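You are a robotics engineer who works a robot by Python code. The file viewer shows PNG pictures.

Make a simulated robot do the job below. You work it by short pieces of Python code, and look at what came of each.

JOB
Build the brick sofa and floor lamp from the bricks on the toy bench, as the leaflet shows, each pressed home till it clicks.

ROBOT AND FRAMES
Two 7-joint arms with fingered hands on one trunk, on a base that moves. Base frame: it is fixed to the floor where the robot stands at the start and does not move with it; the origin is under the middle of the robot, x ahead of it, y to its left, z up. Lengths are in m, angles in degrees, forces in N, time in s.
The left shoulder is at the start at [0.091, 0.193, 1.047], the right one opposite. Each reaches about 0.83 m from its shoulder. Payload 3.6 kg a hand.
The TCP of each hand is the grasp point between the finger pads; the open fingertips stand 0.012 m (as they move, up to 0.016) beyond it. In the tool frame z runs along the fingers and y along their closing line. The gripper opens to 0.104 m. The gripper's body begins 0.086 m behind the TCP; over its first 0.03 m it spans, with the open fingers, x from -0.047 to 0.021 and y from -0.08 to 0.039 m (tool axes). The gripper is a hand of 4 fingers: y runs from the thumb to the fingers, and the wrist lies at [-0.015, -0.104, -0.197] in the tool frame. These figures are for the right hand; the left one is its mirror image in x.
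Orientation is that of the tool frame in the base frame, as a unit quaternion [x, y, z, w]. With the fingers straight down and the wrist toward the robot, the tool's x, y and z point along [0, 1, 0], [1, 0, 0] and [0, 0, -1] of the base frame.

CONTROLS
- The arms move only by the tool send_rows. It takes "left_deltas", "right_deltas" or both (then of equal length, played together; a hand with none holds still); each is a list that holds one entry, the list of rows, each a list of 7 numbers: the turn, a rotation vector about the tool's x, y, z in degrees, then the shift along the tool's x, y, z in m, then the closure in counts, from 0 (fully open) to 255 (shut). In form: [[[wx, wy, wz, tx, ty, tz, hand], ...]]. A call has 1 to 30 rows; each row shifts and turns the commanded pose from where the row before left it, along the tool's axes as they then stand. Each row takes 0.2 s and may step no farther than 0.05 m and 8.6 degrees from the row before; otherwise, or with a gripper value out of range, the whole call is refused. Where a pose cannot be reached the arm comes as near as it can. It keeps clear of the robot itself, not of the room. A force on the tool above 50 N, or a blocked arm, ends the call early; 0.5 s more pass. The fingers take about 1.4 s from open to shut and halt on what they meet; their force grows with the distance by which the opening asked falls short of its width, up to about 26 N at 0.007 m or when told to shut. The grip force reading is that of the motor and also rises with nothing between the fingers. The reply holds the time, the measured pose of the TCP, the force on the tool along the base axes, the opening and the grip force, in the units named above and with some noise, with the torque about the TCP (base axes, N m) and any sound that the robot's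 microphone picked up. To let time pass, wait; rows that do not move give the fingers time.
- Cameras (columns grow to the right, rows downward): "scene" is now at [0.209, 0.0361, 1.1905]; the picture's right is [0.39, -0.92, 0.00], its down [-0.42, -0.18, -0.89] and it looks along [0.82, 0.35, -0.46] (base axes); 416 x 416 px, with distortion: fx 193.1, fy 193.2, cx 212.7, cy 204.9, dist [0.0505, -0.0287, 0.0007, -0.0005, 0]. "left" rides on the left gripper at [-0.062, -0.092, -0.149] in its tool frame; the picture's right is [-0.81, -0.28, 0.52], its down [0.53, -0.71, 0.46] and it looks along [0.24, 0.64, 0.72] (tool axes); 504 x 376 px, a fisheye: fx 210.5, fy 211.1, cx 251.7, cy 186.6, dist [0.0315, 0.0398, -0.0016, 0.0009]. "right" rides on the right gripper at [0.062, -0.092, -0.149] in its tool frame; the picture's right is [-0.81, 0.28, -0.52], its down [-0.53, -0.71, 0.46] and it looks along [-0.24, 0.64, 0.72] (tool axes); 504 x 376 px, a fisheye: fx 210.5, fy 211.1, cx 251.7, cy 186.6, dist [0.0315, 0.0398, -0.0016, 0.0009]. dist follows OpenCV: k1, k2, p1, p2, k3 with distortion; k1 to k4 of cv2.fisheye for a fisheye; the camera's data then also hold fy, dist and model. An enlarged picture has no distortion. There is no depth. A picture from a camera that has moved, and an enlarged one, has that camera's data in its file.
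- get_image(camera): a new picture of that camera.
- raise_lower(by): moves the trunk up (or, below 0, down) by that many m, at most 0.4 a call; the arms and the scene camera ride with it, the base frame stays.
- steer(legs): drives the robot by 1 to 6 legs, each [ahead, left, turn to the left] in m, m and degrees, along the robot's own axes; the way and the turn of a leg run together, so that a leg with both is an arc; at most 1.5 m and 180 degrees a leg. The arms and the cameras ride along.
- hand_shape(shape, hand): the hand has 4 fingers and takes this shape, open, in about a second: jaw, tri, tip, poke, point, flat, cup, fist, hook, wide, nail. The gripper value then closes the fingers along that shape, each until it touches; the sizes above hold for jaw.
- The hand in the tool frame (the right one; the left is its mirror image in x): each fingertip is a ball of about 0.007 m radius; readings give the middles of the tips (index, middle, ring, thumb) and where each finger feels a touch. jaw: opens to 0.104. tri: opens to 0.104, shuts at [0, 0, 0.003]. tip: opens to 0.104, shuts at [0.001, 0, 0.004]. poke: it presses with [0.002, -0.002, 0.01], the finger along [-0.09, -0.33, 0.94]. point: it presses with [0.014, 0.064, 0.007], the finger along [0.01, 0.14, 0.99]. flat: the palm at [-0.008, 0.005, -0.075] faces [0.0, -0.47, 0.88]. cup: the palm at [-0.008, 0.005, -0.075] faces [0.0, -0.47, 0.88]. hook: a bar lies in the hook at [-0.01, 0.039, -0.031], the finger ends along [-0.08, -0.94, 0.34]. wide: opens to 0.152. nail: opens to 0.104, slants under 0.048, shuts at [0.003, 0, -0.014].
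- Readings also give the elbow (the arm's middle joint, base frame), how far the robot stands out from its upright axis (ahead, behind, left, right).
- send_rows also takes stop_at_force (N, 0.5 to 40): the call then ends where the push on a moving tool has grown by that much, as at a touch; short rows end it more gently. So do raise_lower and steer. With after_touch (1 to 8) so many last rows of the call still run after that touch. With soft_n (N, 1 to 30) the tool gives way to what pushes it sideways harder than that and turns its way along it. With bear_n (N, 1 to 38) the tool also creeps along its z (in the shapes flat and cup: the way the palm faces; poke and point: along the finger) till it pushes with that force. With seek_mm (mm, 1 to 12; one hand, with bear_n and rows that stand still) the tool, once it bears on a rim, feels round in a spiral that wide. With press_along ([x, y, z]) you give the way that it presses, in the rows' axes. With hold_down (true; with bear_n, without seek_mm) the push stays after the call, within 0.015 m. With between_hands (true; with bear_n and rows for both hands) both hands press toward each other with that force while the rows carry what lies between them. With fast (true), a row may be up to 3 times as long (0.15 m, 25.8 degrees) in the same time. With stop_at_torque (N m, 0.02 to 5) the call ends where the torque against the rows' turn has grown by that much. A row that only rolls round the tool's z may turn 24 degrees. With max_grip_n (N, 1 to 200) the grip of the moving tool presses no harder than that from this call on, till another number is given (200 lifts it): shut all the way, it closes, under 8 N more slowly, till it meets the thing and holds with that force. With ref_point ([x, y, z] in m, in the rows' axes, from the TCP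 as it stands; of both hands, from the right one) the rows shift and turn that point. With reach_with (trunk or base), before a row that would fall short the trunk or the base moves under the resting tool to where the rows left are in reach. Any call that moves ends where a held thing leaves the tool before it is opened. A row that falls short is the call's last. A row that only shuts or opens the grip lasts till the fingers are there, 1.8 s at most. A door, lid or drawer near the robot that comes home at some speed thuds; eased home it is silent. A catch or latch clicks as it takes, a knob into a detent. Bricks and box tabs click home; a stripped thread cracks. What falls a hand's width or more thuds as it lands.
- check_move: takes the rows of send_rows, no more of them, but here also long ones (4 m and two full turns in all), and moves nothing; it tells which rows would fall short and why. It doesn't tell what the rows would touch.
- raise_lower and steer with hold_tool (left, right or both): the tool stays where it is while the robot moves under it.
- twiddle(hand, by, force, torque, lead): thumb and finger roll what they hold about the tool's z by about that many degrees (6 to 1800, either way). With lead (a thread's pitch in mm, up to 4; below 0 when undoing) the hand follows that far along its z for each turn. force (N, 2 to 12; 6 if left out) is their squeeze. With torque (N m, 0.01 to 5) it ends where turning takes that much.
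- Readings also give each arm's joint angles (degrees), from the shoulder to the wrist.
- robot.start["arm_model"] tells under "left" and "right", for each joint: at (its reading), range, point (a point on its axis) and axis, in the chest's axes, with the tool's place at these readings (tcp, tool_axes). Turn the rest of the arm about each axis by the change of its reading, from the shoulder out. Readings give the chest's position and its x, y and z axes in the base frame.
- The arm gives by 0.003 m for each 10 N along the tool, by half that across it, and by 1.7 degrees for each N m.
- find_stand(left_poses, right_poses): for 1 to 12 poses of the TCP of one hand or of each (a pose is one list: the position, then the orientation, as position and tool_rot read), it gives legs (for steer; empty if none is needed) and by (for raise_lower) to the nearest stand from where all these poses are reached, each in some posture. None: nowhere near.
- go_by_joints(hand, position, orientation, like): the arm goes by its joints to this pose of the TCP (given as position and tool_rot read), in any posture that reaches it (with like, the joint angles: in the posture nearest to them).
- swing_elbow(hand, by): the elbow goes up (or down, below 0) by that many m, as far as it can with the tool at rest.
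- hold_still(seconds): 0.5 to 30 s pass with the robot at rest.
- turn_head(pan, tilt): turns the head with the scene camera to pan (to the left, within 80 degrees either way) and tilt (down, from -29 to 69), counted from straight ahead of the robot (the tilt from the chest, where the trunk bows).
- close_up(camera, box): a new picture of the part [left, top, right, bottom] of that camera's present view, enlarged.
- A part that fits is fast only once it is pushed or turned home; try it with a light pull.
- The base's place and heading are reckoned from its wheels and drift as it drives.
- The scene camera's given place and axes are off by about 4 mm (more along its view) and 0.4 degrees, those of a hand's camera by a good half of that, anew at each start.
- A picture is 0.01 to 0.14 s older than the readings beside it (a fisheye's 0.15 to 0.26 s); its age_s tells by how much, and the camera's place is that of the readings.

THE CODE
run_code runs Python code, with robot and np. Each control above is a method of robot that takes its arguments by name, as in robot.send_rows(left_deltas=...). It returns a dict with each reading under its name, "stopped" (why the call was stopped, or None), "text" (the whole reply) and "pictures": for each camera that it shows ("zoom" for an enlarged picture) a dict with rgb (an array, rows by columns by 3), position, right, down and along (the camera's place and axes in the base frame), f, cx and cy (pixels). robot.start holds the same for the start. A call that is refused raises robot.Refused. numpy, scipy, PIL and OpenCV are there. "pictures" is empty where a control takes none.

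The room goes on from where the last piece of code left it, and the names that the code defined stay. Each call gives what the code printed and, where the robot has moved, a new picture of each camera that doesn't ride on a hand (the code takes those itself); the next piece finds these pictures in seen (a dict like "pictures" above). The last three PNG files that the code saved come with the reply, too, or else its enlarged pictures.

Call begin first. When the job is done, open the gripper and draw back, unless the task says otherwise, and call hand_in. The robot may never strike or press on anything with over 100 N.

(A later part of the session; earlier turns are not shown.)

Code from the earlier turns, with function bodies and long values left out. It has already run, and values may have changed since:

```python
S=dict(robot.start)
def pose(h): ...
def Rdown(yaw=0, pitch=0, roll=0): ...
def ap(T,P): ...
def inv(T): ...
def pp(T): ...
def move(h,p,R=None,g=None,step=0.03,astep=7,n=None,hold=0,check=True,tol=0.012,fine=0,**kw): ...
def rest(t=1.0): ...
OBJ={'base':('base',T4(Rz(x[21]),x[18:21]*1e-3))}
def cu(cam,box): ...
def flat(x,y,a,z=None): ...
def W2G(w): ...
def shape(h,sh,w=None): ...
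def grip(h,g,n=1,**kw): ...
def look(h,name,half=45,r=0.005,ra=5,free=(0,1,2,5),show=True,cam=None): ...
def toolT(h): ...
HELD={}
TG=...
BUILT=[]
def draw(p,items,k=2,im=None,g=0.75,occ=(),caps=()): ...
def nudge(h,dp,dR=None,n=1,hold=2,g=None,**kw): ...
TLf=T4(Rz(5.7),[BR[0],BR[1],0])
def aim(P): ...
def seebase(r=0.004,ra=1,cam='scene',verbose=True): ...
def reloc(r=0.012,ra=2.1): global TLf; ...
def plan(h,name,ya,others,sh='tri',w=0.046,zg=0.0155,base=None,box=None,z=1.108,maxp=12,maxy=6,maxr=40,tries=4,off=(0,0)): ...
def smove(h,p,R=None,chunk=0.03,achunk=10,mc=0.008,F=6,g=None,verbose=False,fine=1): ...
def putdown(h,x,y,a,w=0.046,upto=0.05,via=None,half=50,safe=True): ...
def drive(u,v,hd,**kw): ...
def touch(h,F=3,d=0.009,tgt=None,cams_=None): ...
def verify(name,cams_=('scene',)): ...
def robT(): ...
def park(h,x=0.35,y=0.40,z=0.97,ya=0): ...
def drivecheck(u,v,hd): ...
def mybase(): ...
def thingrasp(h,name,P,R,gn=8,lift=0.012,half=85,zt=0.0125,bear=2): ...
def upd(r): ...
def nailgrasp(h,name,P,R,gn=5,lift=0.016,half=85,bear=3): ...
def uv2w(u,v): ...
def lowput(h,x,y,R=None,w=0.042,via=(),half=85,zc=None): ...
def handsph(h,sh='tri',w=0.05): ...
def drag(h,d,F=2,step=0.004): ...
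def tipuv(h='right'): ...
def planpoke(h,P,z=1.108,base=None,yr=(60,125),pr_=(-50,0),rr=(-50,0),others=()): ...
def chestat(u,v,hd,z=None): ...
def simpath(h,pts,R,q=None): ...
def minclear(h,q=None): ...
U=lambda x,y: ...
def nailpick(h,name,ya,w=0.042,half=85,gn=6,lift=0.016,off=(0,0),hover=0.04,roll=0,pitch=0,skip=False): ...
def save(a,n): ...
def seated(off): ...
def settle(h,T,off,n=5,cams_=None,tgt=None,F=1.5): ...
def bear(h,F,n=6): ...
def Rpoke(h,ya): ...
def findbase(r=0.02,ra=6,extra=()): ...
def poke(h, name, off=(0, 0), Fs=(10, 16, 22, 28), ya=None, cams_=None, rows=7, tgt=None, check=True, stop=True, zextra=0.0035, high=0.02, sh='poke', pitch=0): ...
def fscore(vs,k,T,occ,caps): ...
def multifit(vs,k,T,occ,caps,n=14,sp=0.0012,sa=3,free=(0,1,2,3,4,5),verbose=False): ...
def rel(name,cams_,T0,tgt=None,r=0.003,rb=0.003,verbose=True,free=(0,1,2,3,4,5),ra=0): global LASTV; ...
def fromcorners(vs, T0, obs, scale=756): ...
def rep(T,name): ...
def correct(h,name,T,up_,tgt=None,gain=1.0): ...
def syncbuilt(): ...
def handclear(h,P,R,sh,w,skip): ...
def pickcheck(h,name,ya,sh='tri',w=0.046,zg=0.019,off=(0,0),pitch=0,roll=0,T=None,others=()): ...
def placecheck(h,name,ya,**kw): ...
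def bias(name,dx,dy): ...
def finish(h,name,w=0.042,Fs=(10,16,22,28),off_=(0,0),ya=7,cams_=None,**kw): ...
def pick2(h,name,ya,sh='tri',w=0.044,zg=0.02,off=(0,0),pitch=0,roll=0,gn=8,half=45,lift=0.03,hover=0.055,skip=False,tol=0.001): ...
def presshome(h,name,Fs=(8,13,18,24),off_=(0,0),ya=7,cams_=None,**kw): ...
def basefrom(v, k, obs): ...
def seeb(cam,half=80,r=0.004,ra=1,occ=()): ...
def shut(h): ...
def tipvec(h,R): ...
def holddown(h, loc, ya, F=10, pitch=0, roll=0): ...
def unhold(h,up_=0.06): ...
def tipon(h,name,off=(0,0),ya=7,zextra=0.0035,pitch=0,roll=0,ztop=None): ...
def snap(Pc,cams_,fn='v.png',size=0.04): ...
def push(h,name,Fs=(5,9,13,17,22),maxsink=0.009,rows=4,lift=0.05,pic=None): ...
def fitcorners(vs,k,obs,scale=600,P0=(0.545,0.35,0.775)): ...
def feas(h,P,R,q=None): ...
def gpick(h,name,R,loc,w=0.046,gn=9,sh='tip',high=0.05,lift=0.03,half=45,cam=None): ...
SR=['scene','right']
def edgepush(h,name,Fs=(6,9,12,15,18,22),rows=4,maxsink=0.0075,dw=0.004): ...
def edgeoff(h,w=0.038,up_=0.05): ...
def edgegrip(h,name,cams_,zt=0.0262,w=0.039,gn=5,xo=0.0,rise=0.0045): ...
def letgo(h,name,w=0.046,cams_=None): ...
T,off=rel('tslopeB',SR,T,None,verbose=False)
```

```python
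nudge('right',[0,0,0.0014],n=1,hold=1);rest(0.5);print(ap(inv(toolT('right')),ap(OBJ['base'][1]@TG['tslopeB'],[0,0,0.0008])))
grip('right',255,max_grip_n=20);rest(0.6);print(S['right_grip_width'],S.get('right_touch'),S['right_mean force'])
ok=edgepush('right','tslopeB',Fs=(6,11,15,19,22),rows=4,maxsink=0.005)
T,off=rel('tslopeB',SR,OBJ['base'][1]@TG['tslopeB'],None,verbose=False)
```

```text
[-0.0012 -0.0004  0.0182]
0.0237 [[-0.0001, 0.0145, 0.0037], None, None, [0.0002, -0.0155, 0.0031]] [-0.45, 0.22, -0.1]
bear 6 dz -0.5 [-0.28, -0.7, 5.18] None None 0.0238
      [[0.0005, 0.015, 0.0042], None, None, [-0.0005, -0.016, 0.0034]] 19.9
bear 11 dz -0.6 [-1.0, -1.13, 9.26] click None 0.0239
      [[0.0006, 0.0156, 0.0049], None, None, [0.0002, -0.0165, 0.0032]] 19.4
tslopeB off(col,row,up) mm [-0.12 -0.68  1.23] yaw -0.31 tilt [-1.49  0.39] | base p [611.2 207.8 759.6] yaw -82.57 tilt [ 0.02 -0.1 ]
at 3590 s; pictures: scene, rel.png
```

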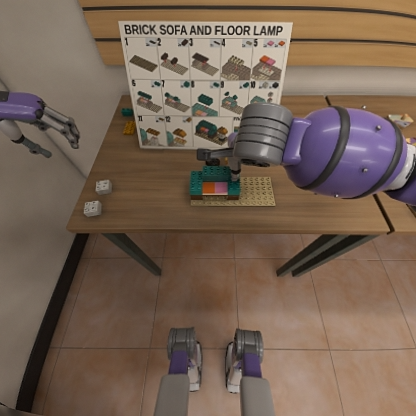

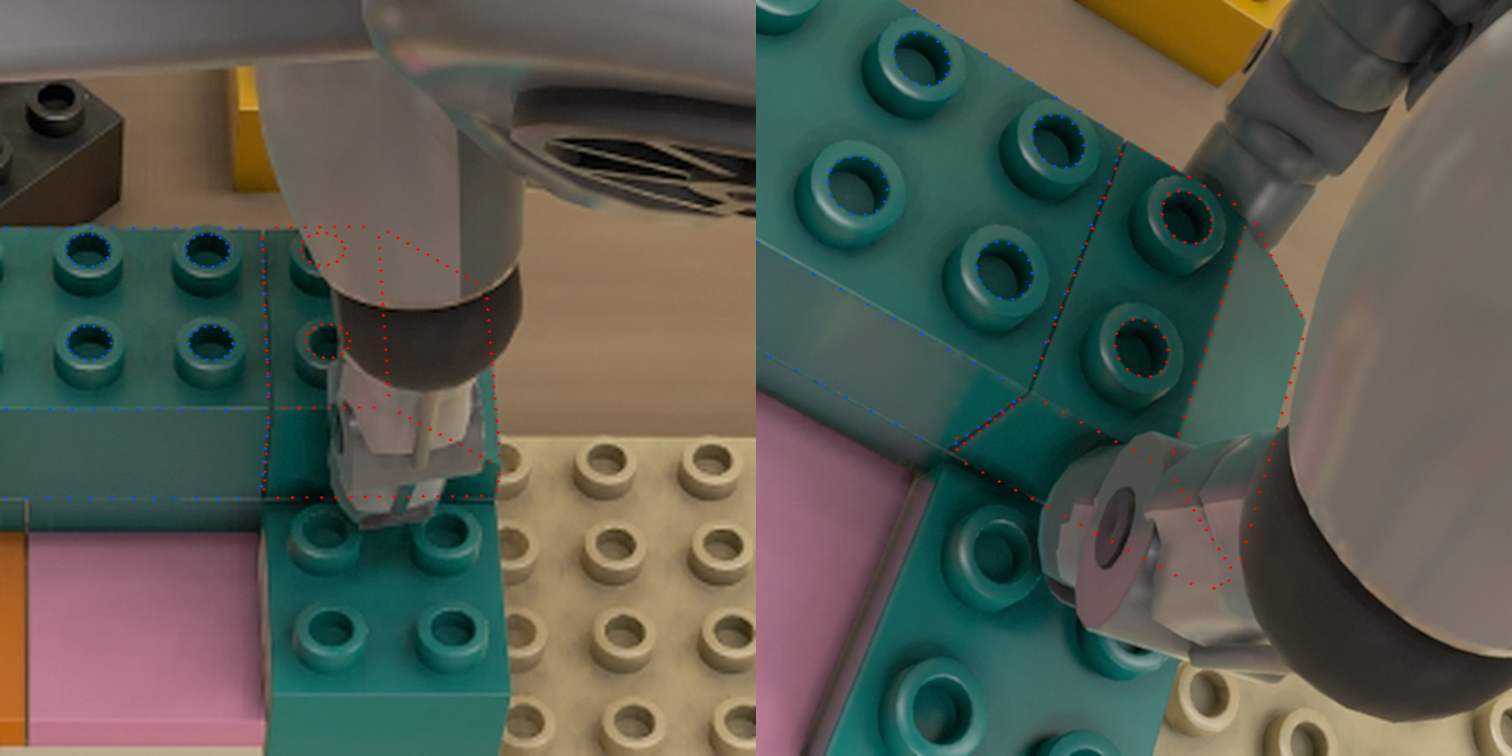

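```python
r=bear('right',16,5);print(S.get('right_touch'))
T,off=letgo('right','tslopeB',w=0.042,cams_=SR)
smove('right',[0.60,0.04,0.885],Rdown(65,-15),chunk=0.07,achunk=18,fine=0);rest(0.8)
T,off=verify('tslopeB',SR)
```

```text
bear 16 dz -1.5 [-0.83, -1.79, 14.31] None None 0.0246
[[-0.0006, 0.0149, 0.0035], None, None, [0.0004, -0.0176, 0.0026]]
bear 5 dz 2.1 [0.32, -0.37, 7.03] None None 0.0247
bear 1.5 dz 0.2 [-0.2, -0.09, 2.49] None None 0.0243
  base moved [-0.5  0.   0.3] turned -0.1
tslopeB off(col,row,up) mm [ 0.04 -0.05  0.11] yaw 0.00 tilt [-0.1   0.41] | base p [610.9 207.8 759.7] yaw -82.64 tilt [-0.01 -0.07]
smove ok; least clearance 159 mm [ 89.  80. -65. 120. 107. -38. -34.]
tslopeB off(col,row,up) mm [ 0.14  0.1  -0.02] yaw 0.00 tilt [-0.41  0.24] | base p [610.6 207.7 759.9] yaw -82.66 tilt [ 0.02 -0.06]
at 3609 s; pictures: scene, base.png, rel.png
```

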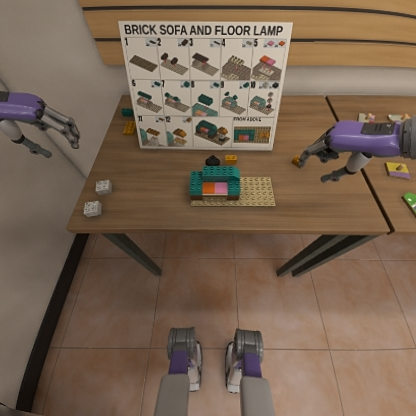

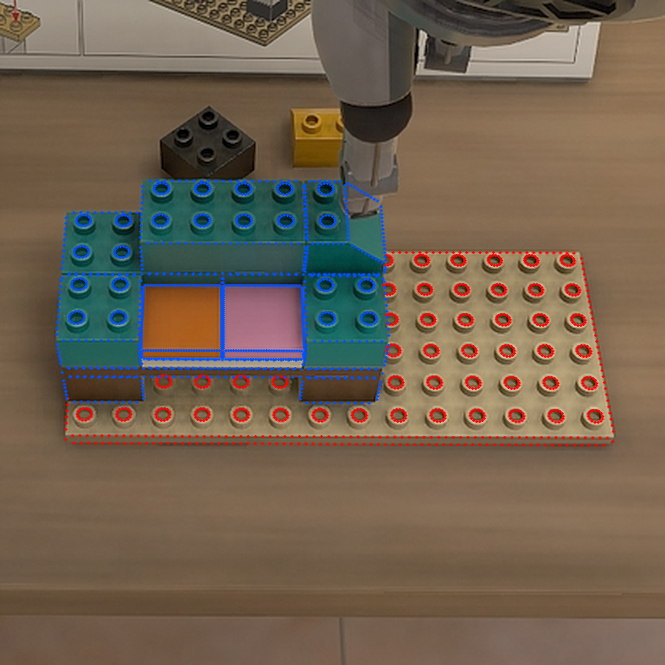

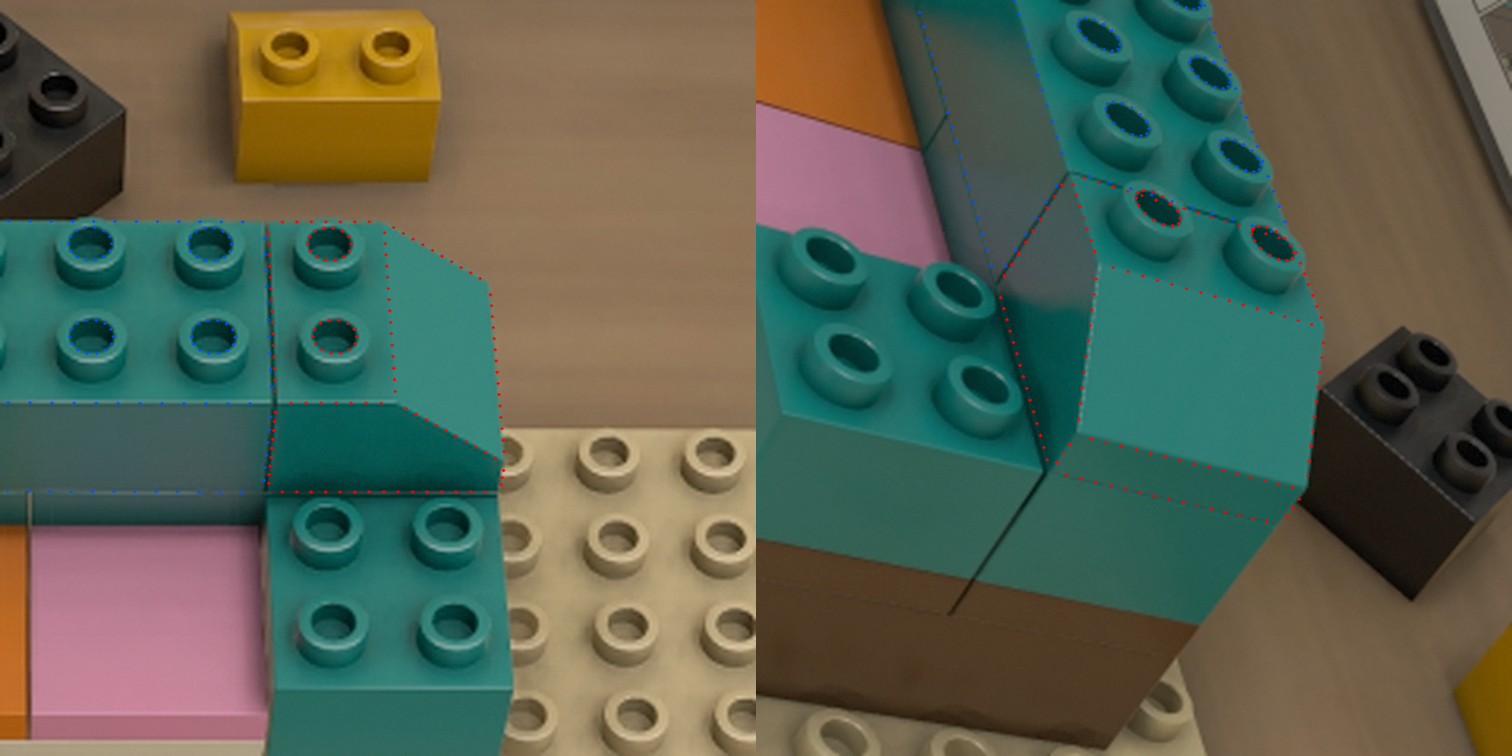

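```python
look('left','tslopeA',14,cam='scene',r=0.008,show=False);look('left','yplate',18,cam='scene',r=0.008)
for n in('tslopeA','yplate'): print(n,ap(inv(TLf),OBJ[n][1][:3,3]).round(3))
for b in((-0.56,0.30,0),(-0.53,0.33,0),(-0.50,0.36,0),(-0.53,0.33,-8)):
    x=plan('left','tslopeA',-83,['yplate'],sh='tip',zg=0.018,base=b,maxr=20,tries=3)
for b in((-0.56,0.30,0),(-0.53,0.33,0)):
    x=plan('left','yplate',-83,[],sh='nail',w=0.042,zg=0.004,base=b,maxr=20,maxp=3,tries=3)
```

```text
coarse 0.82 0.0 [ 2.4 -1.6 -0. ]
  tslopeA n [136] med 0.24 inl 0.93 dx [-0.28  0.06 -0.   -0.16]
tslopeA p [906.7 612.1 759.4] yaw 7.80 tilt [0. 0.]
coarse 0.86 0.0 [ 0.8 -1.6 -0. ]
  yplate n [245] med 0.18 inl 0.96 dx [ 0.2   0.22 -0.13 -0.02]
yplate p [827.3 577.1 759.8] yaw 7.91 tilt [0. 0.]
tslopeA [0.177 0.501 0.759]
yplate [0.095 0.475 0.76 ]
tslopeA left ya -83 cost 20.4 err 4.1 q [101.  10. -21.  25.  48. -71. -97.] ypr [ 6. 12. 20.] base [-0.56  0.3  -0.  ] {'board': (75, 16), 'wedge': (98, 32), 'wall': (99, 40), 'table': (0, 36), 'leftwall': (380, 10)} bricks 38
tslopeA left ya -83 cost 0.1 err 0.0 q [ 104.   18.  -55.   25.   95.  -70. -100.] ypr [ 1.  0. 17.] base [-0.53  0.33 -0.  ] {'board': (89, 17), 'wedge': (104, 32), 'wall': (96, 21), 'table': (5, 36), 'leftwall': (329, 10)} bricks 40
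tslopeA left ya -83 cost 0.0 err 0.0 q [104.  16. -60.  27.  97. -75. -91.] ypr [0. 0. 8.] base [-0.5   0.36  0.  ] {'board': (96, 17), 'wedge': (104, 32), 'wall': (81, 10), 'table': (5, 36), 'leftwall': (324, 8)} bricks 42
tslopeA left ya -83 cost 0.0 err 0.0 q [106.  28. -69.  25. 110. -73. -97.] ypr [ 0.  0. 10.] base [-0.53  0.33 -8.  ] {'board': (94, 17), 'wedge': (104, 32), 'wall': (87, 21), 'table': (5, 36), 'leftwall': (326, 10)} bricks 41
yplate left ya -83 cost 3.8 err 1.0 q [103.  19. -57.  25.  97. -80. -92.] ypr [ 1. -2.  2.] base [-0.56  0.3  -0.  ] {'board': (33, 17), 'wedge': (80, 32), 'wall': (148, 10), 'table': (-7, 29), 'leftwall': (351, 10)} bricks 1000
yplate left ya -83 cost 3.7 err 1.0 q [103.  17. -62.  25. 102. -85. -85.] ypr [ 1. -1. -7.] base [-0.53  0.33 -0.  ] {'board': (40, 17), 'wedge': (80, 32), 'wall': (115, 10), 'table': (-7, 29), 'leftwall': (348, 10)} bricks 1000
at 3609 s; pictures: look.png
```

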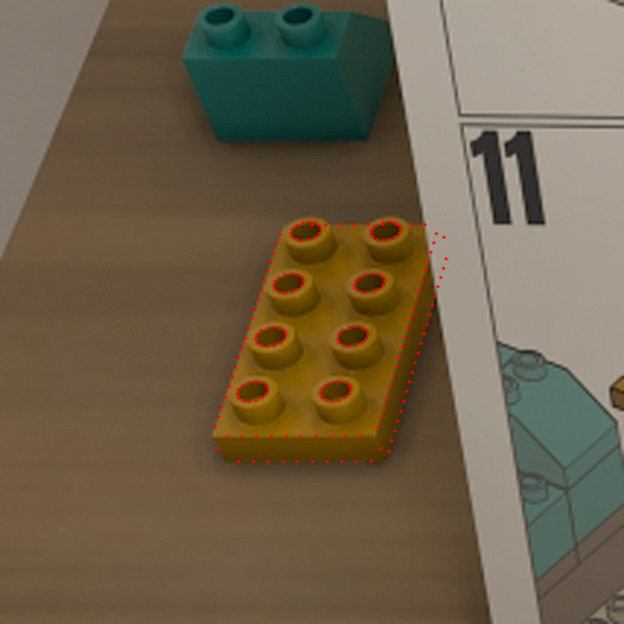

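```python
smove('right',[0.53,-0.22,0.93],Rdown(20,-10),chunk=0.08,achunk=18,fine=0)
smove('left',[0.56,0.55,0.90],Rdown(-60,0),chunk=0.08,achunk=18,fine=0)
print(drivecheck(-0.505,0.355,0));print([ (k,S[k]) for k in S if 'stands' in k or 'out' in k])
```

```text
smove ok; least clearance 206 mm [ 94. 124. -76. 122. 122. -29. -32.]
smove ok; least clearance 192 mm [ 76.  75. -38. 103. 107. -73. -46.]
left {'board': 173.0, 'wedge': 218.0, 'wall': 282.0, 'table': 128.0, 'leftwall': 132.0}
right {'board': 199.0, 'wedge': 246.0, 'wall': 393.0, 'table': 155.0, 'leftwall': 877.0}
0.12785839279429523
[('stands out', [0.524, 0.276, 0.558, 0.577]), ("left joints allow a turn about the tool's z of", [140.0, -190.0]), ("right joints allow a turn about the tool's z of", [10.0, -130.0]), ('right hand out of reach, approached as far as the arm can', 'row 1 (row 1: joint 4 at its end (1 is at the shoulder); short by 0.026 m and 0.0 degrees)'), ('left hand out of reach, approached as far as the arm can', 'row 5 (row 5: joint 1, 2 at its end (1 is at the shoulder); short by 0.007 m and 3.0 degrees)')]
at 3624 s; pictures: scene
```

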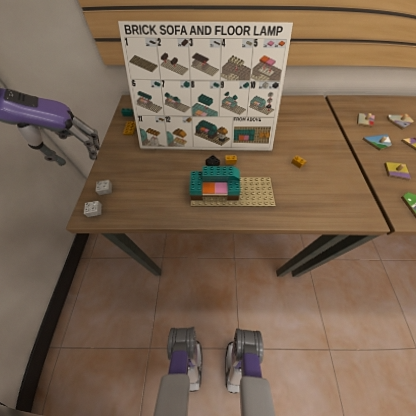

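```python
OBJ['base']=('base',seebase())
drive(-0.60,0.355,0);drive(-0.505,0.355,0);rest(0.8)
reloc();print(mybase(),pp(OBJ['base'][1]))
```

```text
base n [1326, 1310] med 0.19 inl 0.96 dx [ 0.06 -0.01 -0.2  -0.04]
drive None now u,v,hd [-0.6    0.348] 0.1 ['stops so far: 3']
drive None now u,v,hd [-0.511  0.354] 0.1 ['stops so far: 3']
  base n [1345, 1375] med 0.24 inl 0.98 dx [-0.11 -0.3  -0.11 -0.04]
base z 0.7595627054117166
shift [-1.  -4.6  0. ] yaw -0.05
(np.float64(-0.5094154511367963), np.float64(0.35780950074577245), np.float64(0.160609571577357)) p [609.9 203.2 759.9] yaw -82.67 tilt [0. 0.]
at 3631 s; pictures: scene, base.png
```

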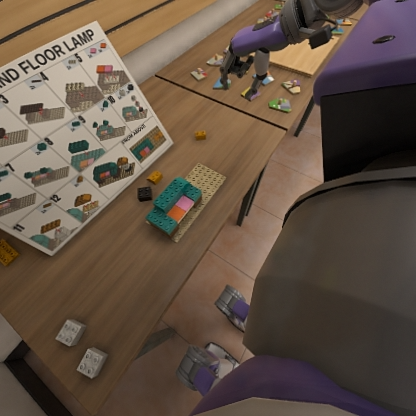

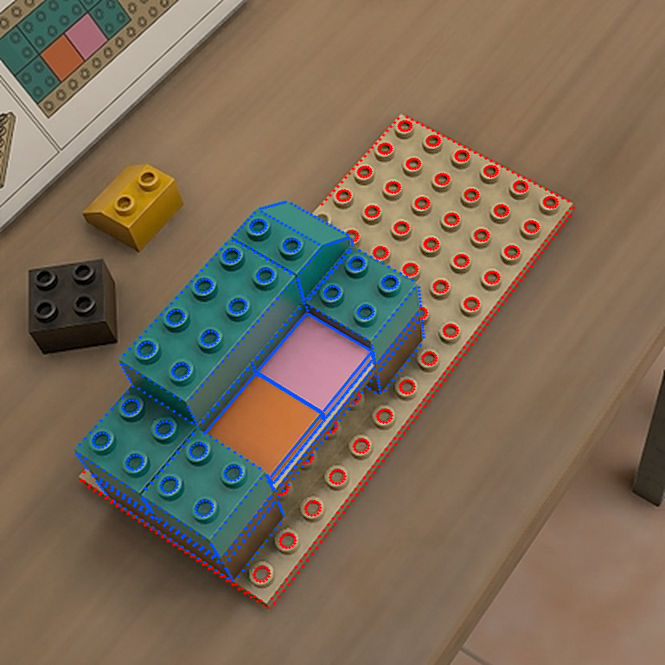

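```python
aim(OBJ['yplate'][1][:3,3]);rest(0.5)
look('left','tslopeA',16,cam='scene',r=0.008,show=False);look('left','yplate',24,cam='scene',r=0.008)
shape('left','nail',0.042)
for ro in(0,5): pickcheck('left','yplate',-83,sh='nail',w=0.042,zg=0.006,roll=ro)
for ro in(0,8): pickcheck('left','tslopeA',-83,sh='tip',w=0.046,zg=0.0185,roll=ro)
print(simpath('left',[np.array([0.68,0.42,z]) for z in(0.82,0.766)],Rdown(7)),S['left_joint angles'],pose('left')[0])
```

```text
coarse 0.82 0.0 [-0.8  1.6 -0. ]
  tslopeA n [141] med 0.25 inl 0.93 dx [0.25 0.16 0.   0.22]
tslopeA p [905.3 608.9 759.4] yaw 7.96 tilt [0. 0.]
coarse 0.89 0.0 [-0.8  1.6 -0. ]
  yplate n [267] med 0.17 inl 0.97 dx [ 0.02 -0.13  0.05  0.07]
yplate p [825.7 573.6 759.9] yaw 7.93 tilt [0. 0.]
yplate left yaw -82 [(38.9, 'tslopeA', 31), (209.4, 'whiteB', 32), (256.7, 'black', 21)] ({'board': (21.0, 17), 'wedge': (80.0, 32), 'wall': (140.0, 10), 'table': (-6.0, 36)}, np.float64(0.0), array([ 92.,  26., -56.,  57.,  92., -76., -70.]))
yplate left yaw -82 [(43.0, 'tslopeA', 31), (195.5, 'whiteB', 32), (246.6, 'whiteA', 32)] ({'board': (19.0, 17), 'wedge': (80.0, 32), 'wall': (157.0, 10), 'table': (-6.0, 36)}, np.float64(0.0), array([ 90.,  30., -56.,  65.,  90., -71., -69.]))
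tslopeA left yaw -82 [(42.1, 'yplate', 25), (289.0, 'whiteB', 32), (330.5, 'black', 21)] ({'board': (75.0, 17), 'wedge': (105.0, 32), 'wall': (81.0, 10), 'table': (9.0, 36)}, np.float64(0.0142), array([107.,  10., -64.,  11., 101., -77., -95.]))
tslopeA left yaw -82 [(42.6, 'yplate', 23), (266.2, 'whiteB', 32), (320.9, 'whiteA', 32)] ({'board': (79.0, 17), 'wedge': (106.0, 32), 'wall': (85.0, 10), 'table': (6.0, 36)}, np.float64(0.0021), array([ 106.,    9.,  -54.,   11.,   93.,  -75., -100.]))
({'board': (23.0, 34), 'wedge': (23.0, 34), 'wall': (306.0, 32), 'table': (-6.0, 36)}, np.float64(0.0), array([  68.,   17.,  -65.,  119.,    6., -103.,   68.])) [76.3, 75.1, -37.9, 102.8, 107.2, -72.6, -45.7] [0.6718 0.7485 0.8999]
at 3636 s; pictures: scene, look.png
```

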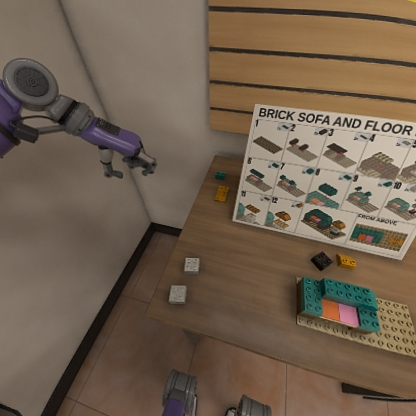

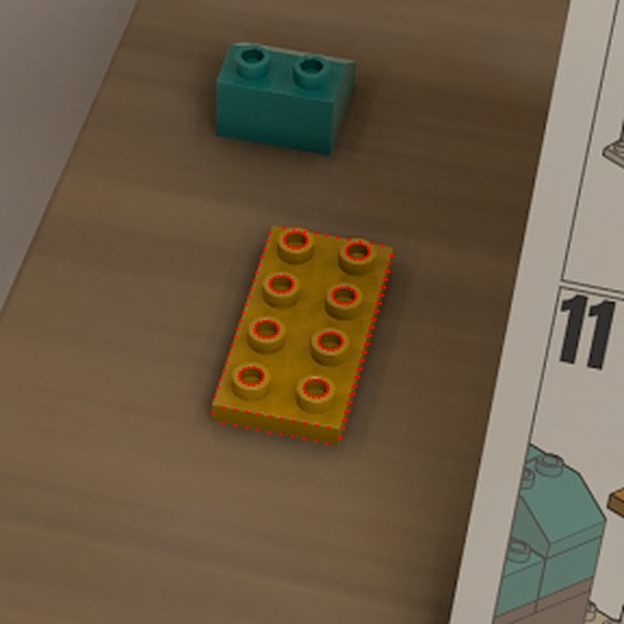

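```python
smove('left',[0.80,0.64,0.84],Rdown(-82),chunk=0.06,achunk=16,fine=0)
v=nailpick('left','yplate',-83,w=0.042,half=60,skip=True)
```

```text
smove ok; least clearance 66 mm [ 93.  36. -48.  67.  94. -86. -67.]
smove ok; least clearance 22 mm [ 93.  27. -53.  61.  90. -80. -66.]
coarse 0.70 0.0 [-0.8  0.  -0. ]
  yplate n [194] med 0.19 inl 0.98 dx [ 0.4  -0.24 -1.19 -0.04]
yplate p [825.4 573.3 758.8] yaw 7.89 tilt [0. 0.]
smove ok; least clearance 26 mm [ 90.  26. -53.  57.  89. -77. -70.]
coarse 0.58 -0.0 [ 0.  -0.8 -0. ]
  yplate n [184] med 0.27 inl 0.93 dx [-0.59  1.24  1.5  -0.15]
yplate p [824.7 573.7 761.4] yaw 7.74 tilt [0. 0.]
  err [-0.7  0.5 -6.9]
touch True [[-0.0051, 0.0246, -0.0059], None, None, None]
[-0.13, -0.42, 2.68] [[-0.0044, 0.0255, -0.0059], None, None, None]
width 0.0267 force 6.3 [[-0.0015, 0.0149, -0.0101], None, None, [-0.0006, -0.0166, -0.0095]] ['stops so far: 3']
lifted: width 0.0265 6.4 [[-0.0004, 0.0148, -0.0105], None, None, [-0.0004, -0.0166, -0.0104]] ['stops so far: 3']
coarse 0.50 -2.5 [ 0.  -0.8 -0.8]
  yplate n [151] med 0.26 inl 0.96 dx [ 2.   -0.87 -1.25 -0.17 -4.82  2.93]
yplate p [826.2 573.4 773.6] yaw 8.20 tilt [-4.7  -0.16] in tool [ 0.7 -0.  -6.3]
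at 3662 s; pictures: scene, look.png
```

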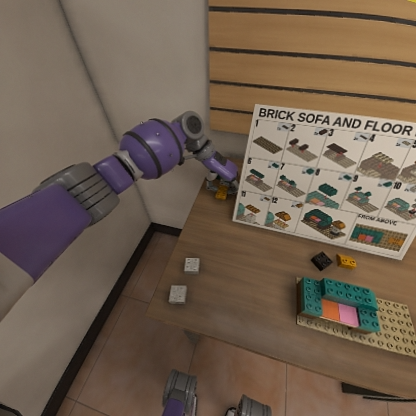

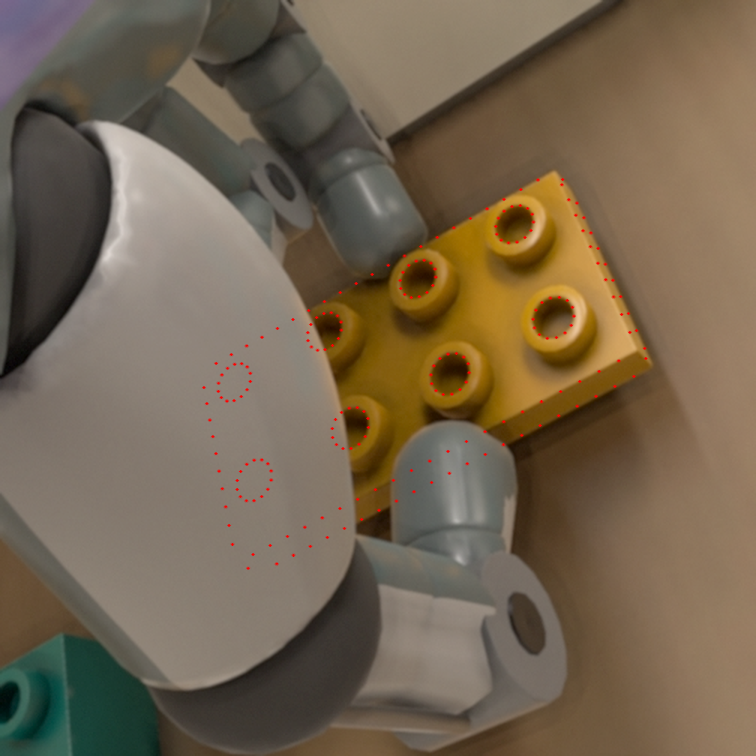

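```python
p0,R0=pose('left')
smove('left',[p0[0]-0.003,p0[1]+0.03,0.785],R0,fine=0)
smove('left',[0.70,0.58,0.785],R0,chunk=0.05,fine=0)
smove('left',[0.68,0.50,0.785],Rdown(7),chunk=0.04,achunk=12,fine=0)
v=lowput('left',0.672,0.44,w=0.042,half=60)
```

```text
smove ok; least clearance 39 mm [ 91.  29. -51.  59.  90. -80. -71.]
smove ok; least clearance 26 mm [ 76.  47. -49.  99.  90. -74. -51.]
smove ok; least clearance 24 mm [  63.   28.  -53.  128.   11. -101.   60.]
smove ok; least clearance 34 mm [  64.   18.  -59.  124.    5. -106.   62.]
coarse 0.51 -2.5 [-0.8 -2.4 -2.4]
  yplate n [149] med 0.27 inl 0.94 dx [ 0.37  1.33  1.87  1.9  -4.22  2.7 ]
yplate p [673.5 441.3 789.5] yaw 96.99 tilt [ 2.67 -8.55] in tool [ 0.4  1.1 -5.7]
touch True [-0.7, 0.6, 0.2]
['stops so far: 3']
coarse 0.68 0.0 [ 0.8  2.4 -0. ]
  yplate n [177] med 0.17 inl 0.99 dx [-0.01 -0.23 -0.53  1.2 ]
yplate p [671.4 441.5 759.4] yaw 98.20 tilt [0. 0.]
at 3697 s; pictures: scene, look.png
```

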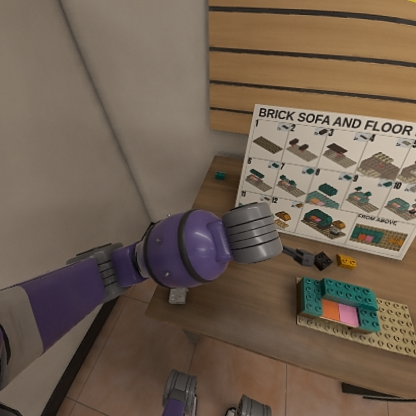

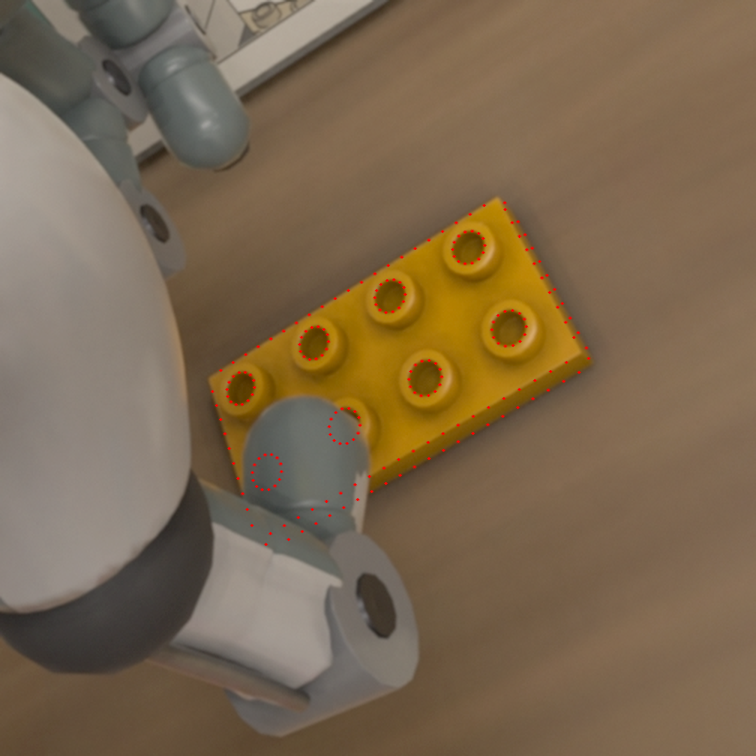

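```python
move('left',pose('left')[0]+[-0.005,0.01,0.03],step=0.008)
smove('left',[0.70,0.62,0.84],Rdown(-70,0,5),chunk=0.05,achunk=14,fine=0)
shape('left','tip',0.046)
pickcheck('left','tslopeA',-83,sh='tip',w=0.046,zg=0.0165,roll=14)
smove('left',[0.85,0.645,0.825],Rdown(-82,0,14),chunk=0.05,achunk=14,fine=0)
v=pick2('left','tslopeA',-83,sh='tip',w=0.046,zg=0.0165,off=(-0.004,0),roll=14,gn=10,half=45,skip=True,hover=0.05,tol=0.002)
```

```text
smove ok; least clearance 52 mm [ 72.  55. -38. 110.  86. -73. -39.]
tslopeA left yaw -82 [(227.3, 'yplate', 6), (248.3, 'whiteB', 32), (302.9, 'whiteA', 32)] ({'board': (76.0, 17), 'wedge': (106.0, 32), 'wall': (93.0, 21), 'table': (4.0, 36)}, np.float64(0.0), array([ 96.,  18., -45.,  37.,  83., -72., -90.]))
smove ok; least clearance 61 mm [ 89.  34. -42.  66.  84. -78. -76.]
smove ok; least clearance 75 mm [ 97.  21. -44.  44.  82. -75. -84.]
coarse 0.78 0.0 [ 0.  0. -0.]
  tslopeA n [163] med 0.30 inl 0.82 dx [-0.04  0.08 -0.28  0.01]
tslopeA p [905.2 609.  759.7] yaw 7.97 tilt [0. 0.]
smove ok; least clearance 83 mm [ 96.  20. -44.  43.  81. -74. -86.]
coarse 0.70 -0.0 [ 0.  0. -0.]
  tslopeA n [147] med 0.26 inl 0.76 dx [-0.87  0.91  0.8   0.02]
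tslopeA p [904.2 609.8 760.7] yaw 7.99 tilt [0. 0.]
  err [-2.4  0.9 -0.9]
width 0.028 force 9.9 [[0.0002, 0.0168, 0.0039], None, None, [0.0006, -0.0157, 0.0029]] [0.09, -0.1, 0.31] ['stops so far: 3']
lifted: width 0.0282 [0.02, 0.16, -0.21] ['stops so far: 3']
coarse 0.68 0.0 [ 0.8 -3.2  0.8]
  tslopeA n [126] med 0.35 inl 0.90 dx [ 0.07  0.55  0.15  0.35 -0.63  0.85]
tslopeA p [904.5 608.2 790.1] yaw 8.84 tilt [-0.57 -0.44] in tool [-1.4  1.4 16.2]
at 3734 s; pictures: scene, look.png
```

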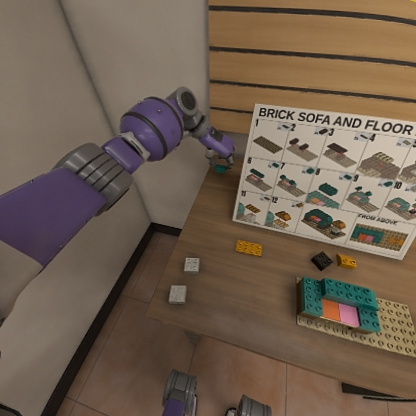

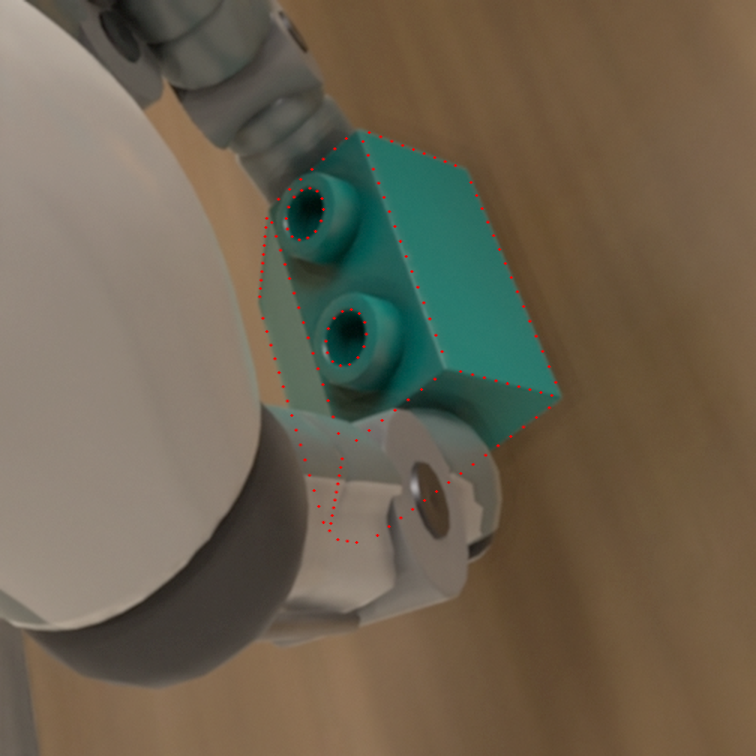

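```python
p0,R0=pose('left')
smove('left',[0.87,0.63,0.815],R0,chunk=0.05,fine=0)
smove('left',[0.72,0.60,0.815],R0,chunk=0.05,fine=0)
v=putdown('left',0.668,0.555,42,w=0.046,half=50)
move('left',[0.62,0.60,0.89],Rdown(-55,0),step=0.008,astep=3)
print(drivecheck(-0.645,0.17,0))
```

```text
smove ok; least clearance 79 mm [ 91.  29. -43.  59.  84. -76. -78.]
smove ok; least clearance 44 mm [ 70.  50. -40. 108.  82. -70. -54.]
smove ok; least clearance 64 mm [ 61.  49. -40. 134.  46. -75.   2.]
touch True at dz 0.0 [0.3, 0.0, 1.7]
['stops so far: 3']
coarse 0.84 -2.5 [ 2.4  0.8 -0. ]
  tslopeA n [173] med 0.24 inl 0.90 dx [ 0.   -0.19 -0.12  0.82]
tslopeA p [670.1 557.4 759.8] yaw 40.27 tilt [0. 0.]
left {'board': 152.0, 'wedge': 195.0, 'wall': 354.0, 'table': 118.0, 'leftwall': 157.0}
right {'board': 202.0, 'wedge': 247.0, 'wall': 397.0, 'table': 155.0, 'leftwall': 880.0}
0.1183103656690806
at 3761 s; pictures: scene, look.png
```

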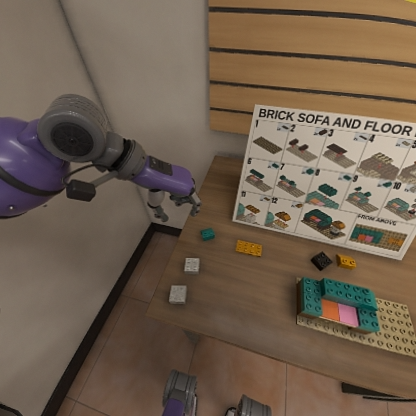

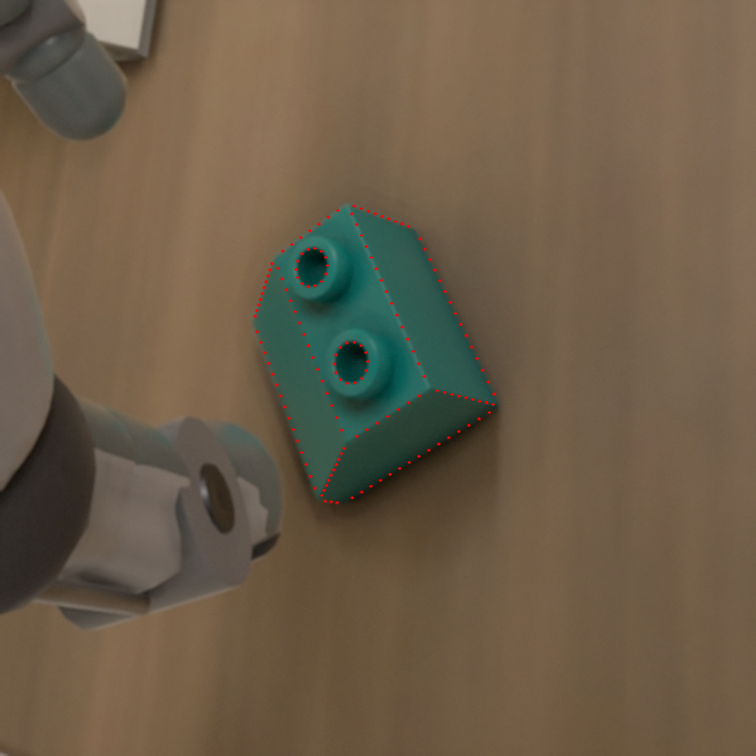

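```python
aim(OBJ['base'][1][:3,3]);rest(0.5);OBJ['base']=('base',seebase())
drive(-0.62,0.35,0);drive(-0.648,0.17,0);rest(0.8)
reloc();print(mybase(),pp(OBJ['base'][1]))
for n in['tslopeA','yplate','whiteA','whiteB','black','yslopeA','yslopeB']: look('left',n,20,cam='scene',r=0.008,show=False)
v=cu('scene',[70,100,320,230]);save(draw(v,[OBJ[n] for n in OBJ if n not in BUILT and n!='base'],3),'v.png')
```

```text
base n [1341, 1374] med 0.25 inl 0.97 dx [-0.   -0.02 -0.3   0.03]
drive None now u,v,hd [-0.617  0.348] 0.2 ['stops so far: 3']
drive None now u,v,hd [-0.647  0.174] -0.2 ['stops so far: 3']
  base n [1371, 1316] med 0.22 inl 0.96 dx [ 0.12 -0.16 -0.09 -0.  ]
base z 0.7595461028293655
shift [1.3 3.6 0. ] yaw 0.03
(np.float64(-0.6484059265410891), np.float64(0.17079383546448287), np.float64(-0.27157622865558384)) p [611.5 206.8 759.9] yaw -82.56 tilt [0. 0.]
coarse 0.13 0.0 [-0.8 -0.8 -0. ]
  tslopeA n [21] med 0.12 inl 0.90 dx [0.08 0.28 0.01 1.37]
tslopeA p [671.  560.2 759.8] yaw 41.67 tilt [0. 0.]
coarse 0.62 0.0 [-0.8 -1.6 -0. ]
  yplate n [135] med 0.21 inl 0.96 dx [-0.38  0.31  0.   -0.08]
yplate p [674.  444.2 759.4] yaw 98.16 tilt [0. 0.]
coarse 0.85 0.0 [ 0.  -0.8 -0. ]
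  whiteA n [154] med 0.19 inl 0.98 dx [0.41 0.04 0.39 0.07]
whiteA p [504.7 555.4 760.3] yaw -69.91 tilt [0. 0.]
coarse 0.28 5.0 [ 0.   0.8 -0. ]
  whiteB n [15] med 0.28 inl 0.87 dx [-0.13 -0.43 -0.01 -3.09]
whiteB p [572.7 556.3 760.4] yaw 22.04 tilt [0. 0.]
coarse 0.72 0.0 [ 0.  0. -0.]
  black n [147] med 0.31 inl 0.86 dx [ 0.3  -0.01 -0.07 -0.18]
black p [705.  273.6 759.8] yaw 50.92 tilt [0. 0.]
coarse 0.89 0.0 [ 0.  0. -0.]
  yslopeA n [149] med 0.26 inl 0.88 dx [ 0.25  0.21 -0.04  0.03]
yslopeA p [729.  220.6 759.9] yaw 7.88 tilt [0. 0.]
coarse 0.86 0.0 [ 0.   0.8 -0. ]
  yslopeB n [139] med 0.18 inl 0.95 dx [ 0.16 -0.17 -0.06  0.11]
yslopeB p [746.4  14.3 758.5] yaw -39.55 tilt [0. 0.]
at 3771 s; pictures: scene, base.png, v.png
```

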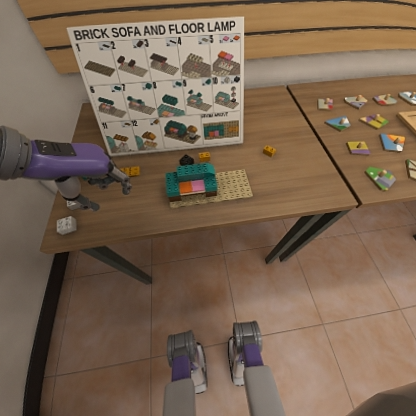

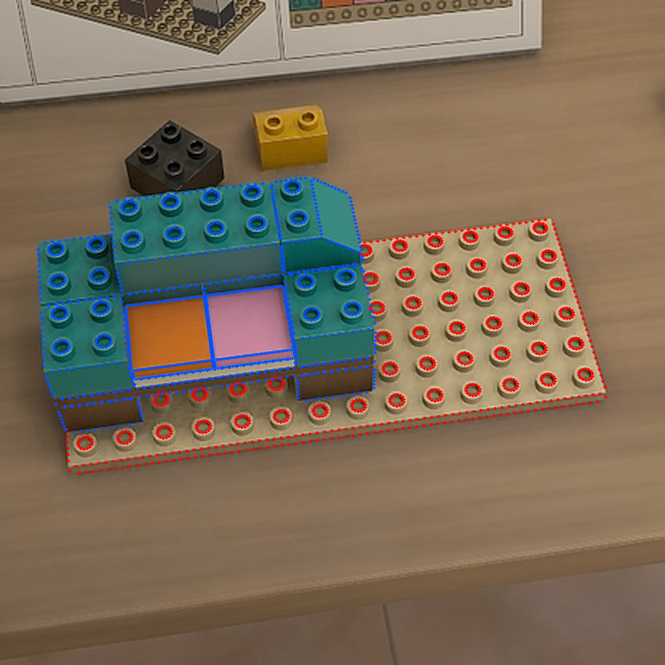

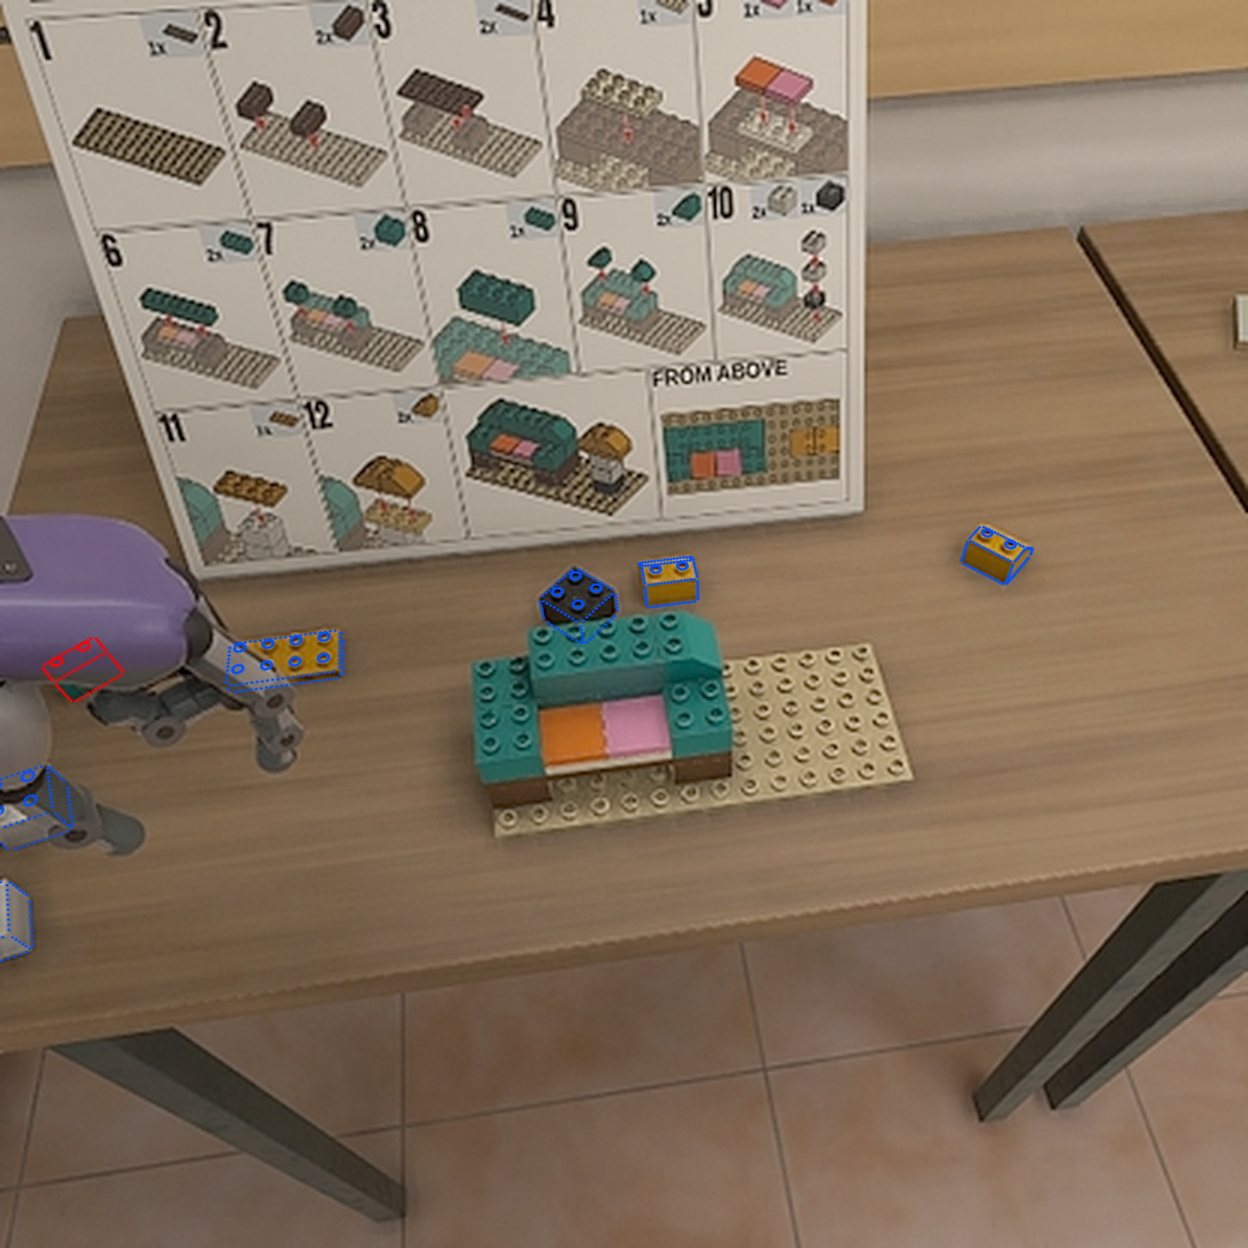

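```python
OBJ['whiteB']=('b22',flat(0.5725,0.556,20.15));OBJ['tslopeA']=('slope',flat(0.671,0.561,40.3))
smove('right',[0.60,0.04,0.885],Rdown(65,-15),chunk=0.08,achunk=18,fine=0)
v=pick2('left','tslopeA',-50,sh='tip',w=0.046,zg=0.0185,off=(-0.0025,0),gn=12,half=45)
```

```text
smove ok; least clearance 191 mm [ 89.  80. -66. 120. 107. -38. -34.]
smove ok; least clearance 94 mm [ 83.  50. -30.  78.  84. -83. -43.]
smove ok; least clearance 62 mm [ 76.  48. -30.  75.  83. -77. -49.]
coarse 0.68 0.0 [-1.6  0.  -0. ]
  tslopeA n [149] med 0.25 inl 0.96 dx [-0.04  0.04  0.83  0.23]
tslopeA p [669.7 560.  760.8] yaw 40.53 tilt [0. 0.]
smove ok; least clearance 54 mm [ 74.  47. -30.  74.  83. -75. -50.]
coarse 0.80 -0.0 [ 1.6 -0.8 -0. ]
  tslopeA n [150] med 0.31 inl 0.89 dx [0.01 0.15 0.   0.01]
tslopeA p [671.4 560.5 759.9] yaw 40.54 tilt [0. 0.]
  err [ 2.  -0.6  0.4]
coarse 0.77 -0.0 [-2.4  0.  -0. ]
  tslopeA n [150] med 0.27 inl 0.87 dx [ 0.22 -0.16 -0.71  0.  ]
tslopeA p [669.8 559.  759.2] yaw 40.54 tilt [0. 0.]
  err [-2.  -0.9 -1.1]
coarse 0.72 -0.0 [ 1.6  0.  -0. ]
  tslopeA n [145] med 0.29 inl 0.92 dx [ 0.02 -0.1   0.54 -0.08]
tslopeA p [671.1 560.  759.8] yaw 40.47 tilt [0. 0.]
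  err [2.3 0.1 1.1]
coarse 0.71 -0.0 [ 0.  0. -0.]
  tslopeA n [145] med 0.29 inl 0.86 dx [-0.03  0.63  0.47 -0.02]
tslopeA p [670.7 560.4 760.2] yaw 40.45 tilt [0. 0.]
  err [-1.   0.7 -1.3]
width 0.0255 force 12.4 [[0.0001, 0.0156, 0.0042], None, None, [0.0002, -0.0178, 0.0024]] [0.55, -0.13, -0.09] ['stops so far: 3']
lifted: width 0.0255 [0.14, -0.1, -0.43] ['stops so far: 3']
coarse 0.70 0.0 [ 0.  -1.6  0. ]
  tslopeA n [128] med 0.21 inl 0.91 dx [-0.16  0.63  0.97  0.15 -0.19 -0.07]
tslopeA p [671.9 558.9 789.3] yaw 40.38 tilt [-0.04 -0.24] in tool [ 2.  -0.3 18.7]
at 3812 s; pictures: scene, look.png
```

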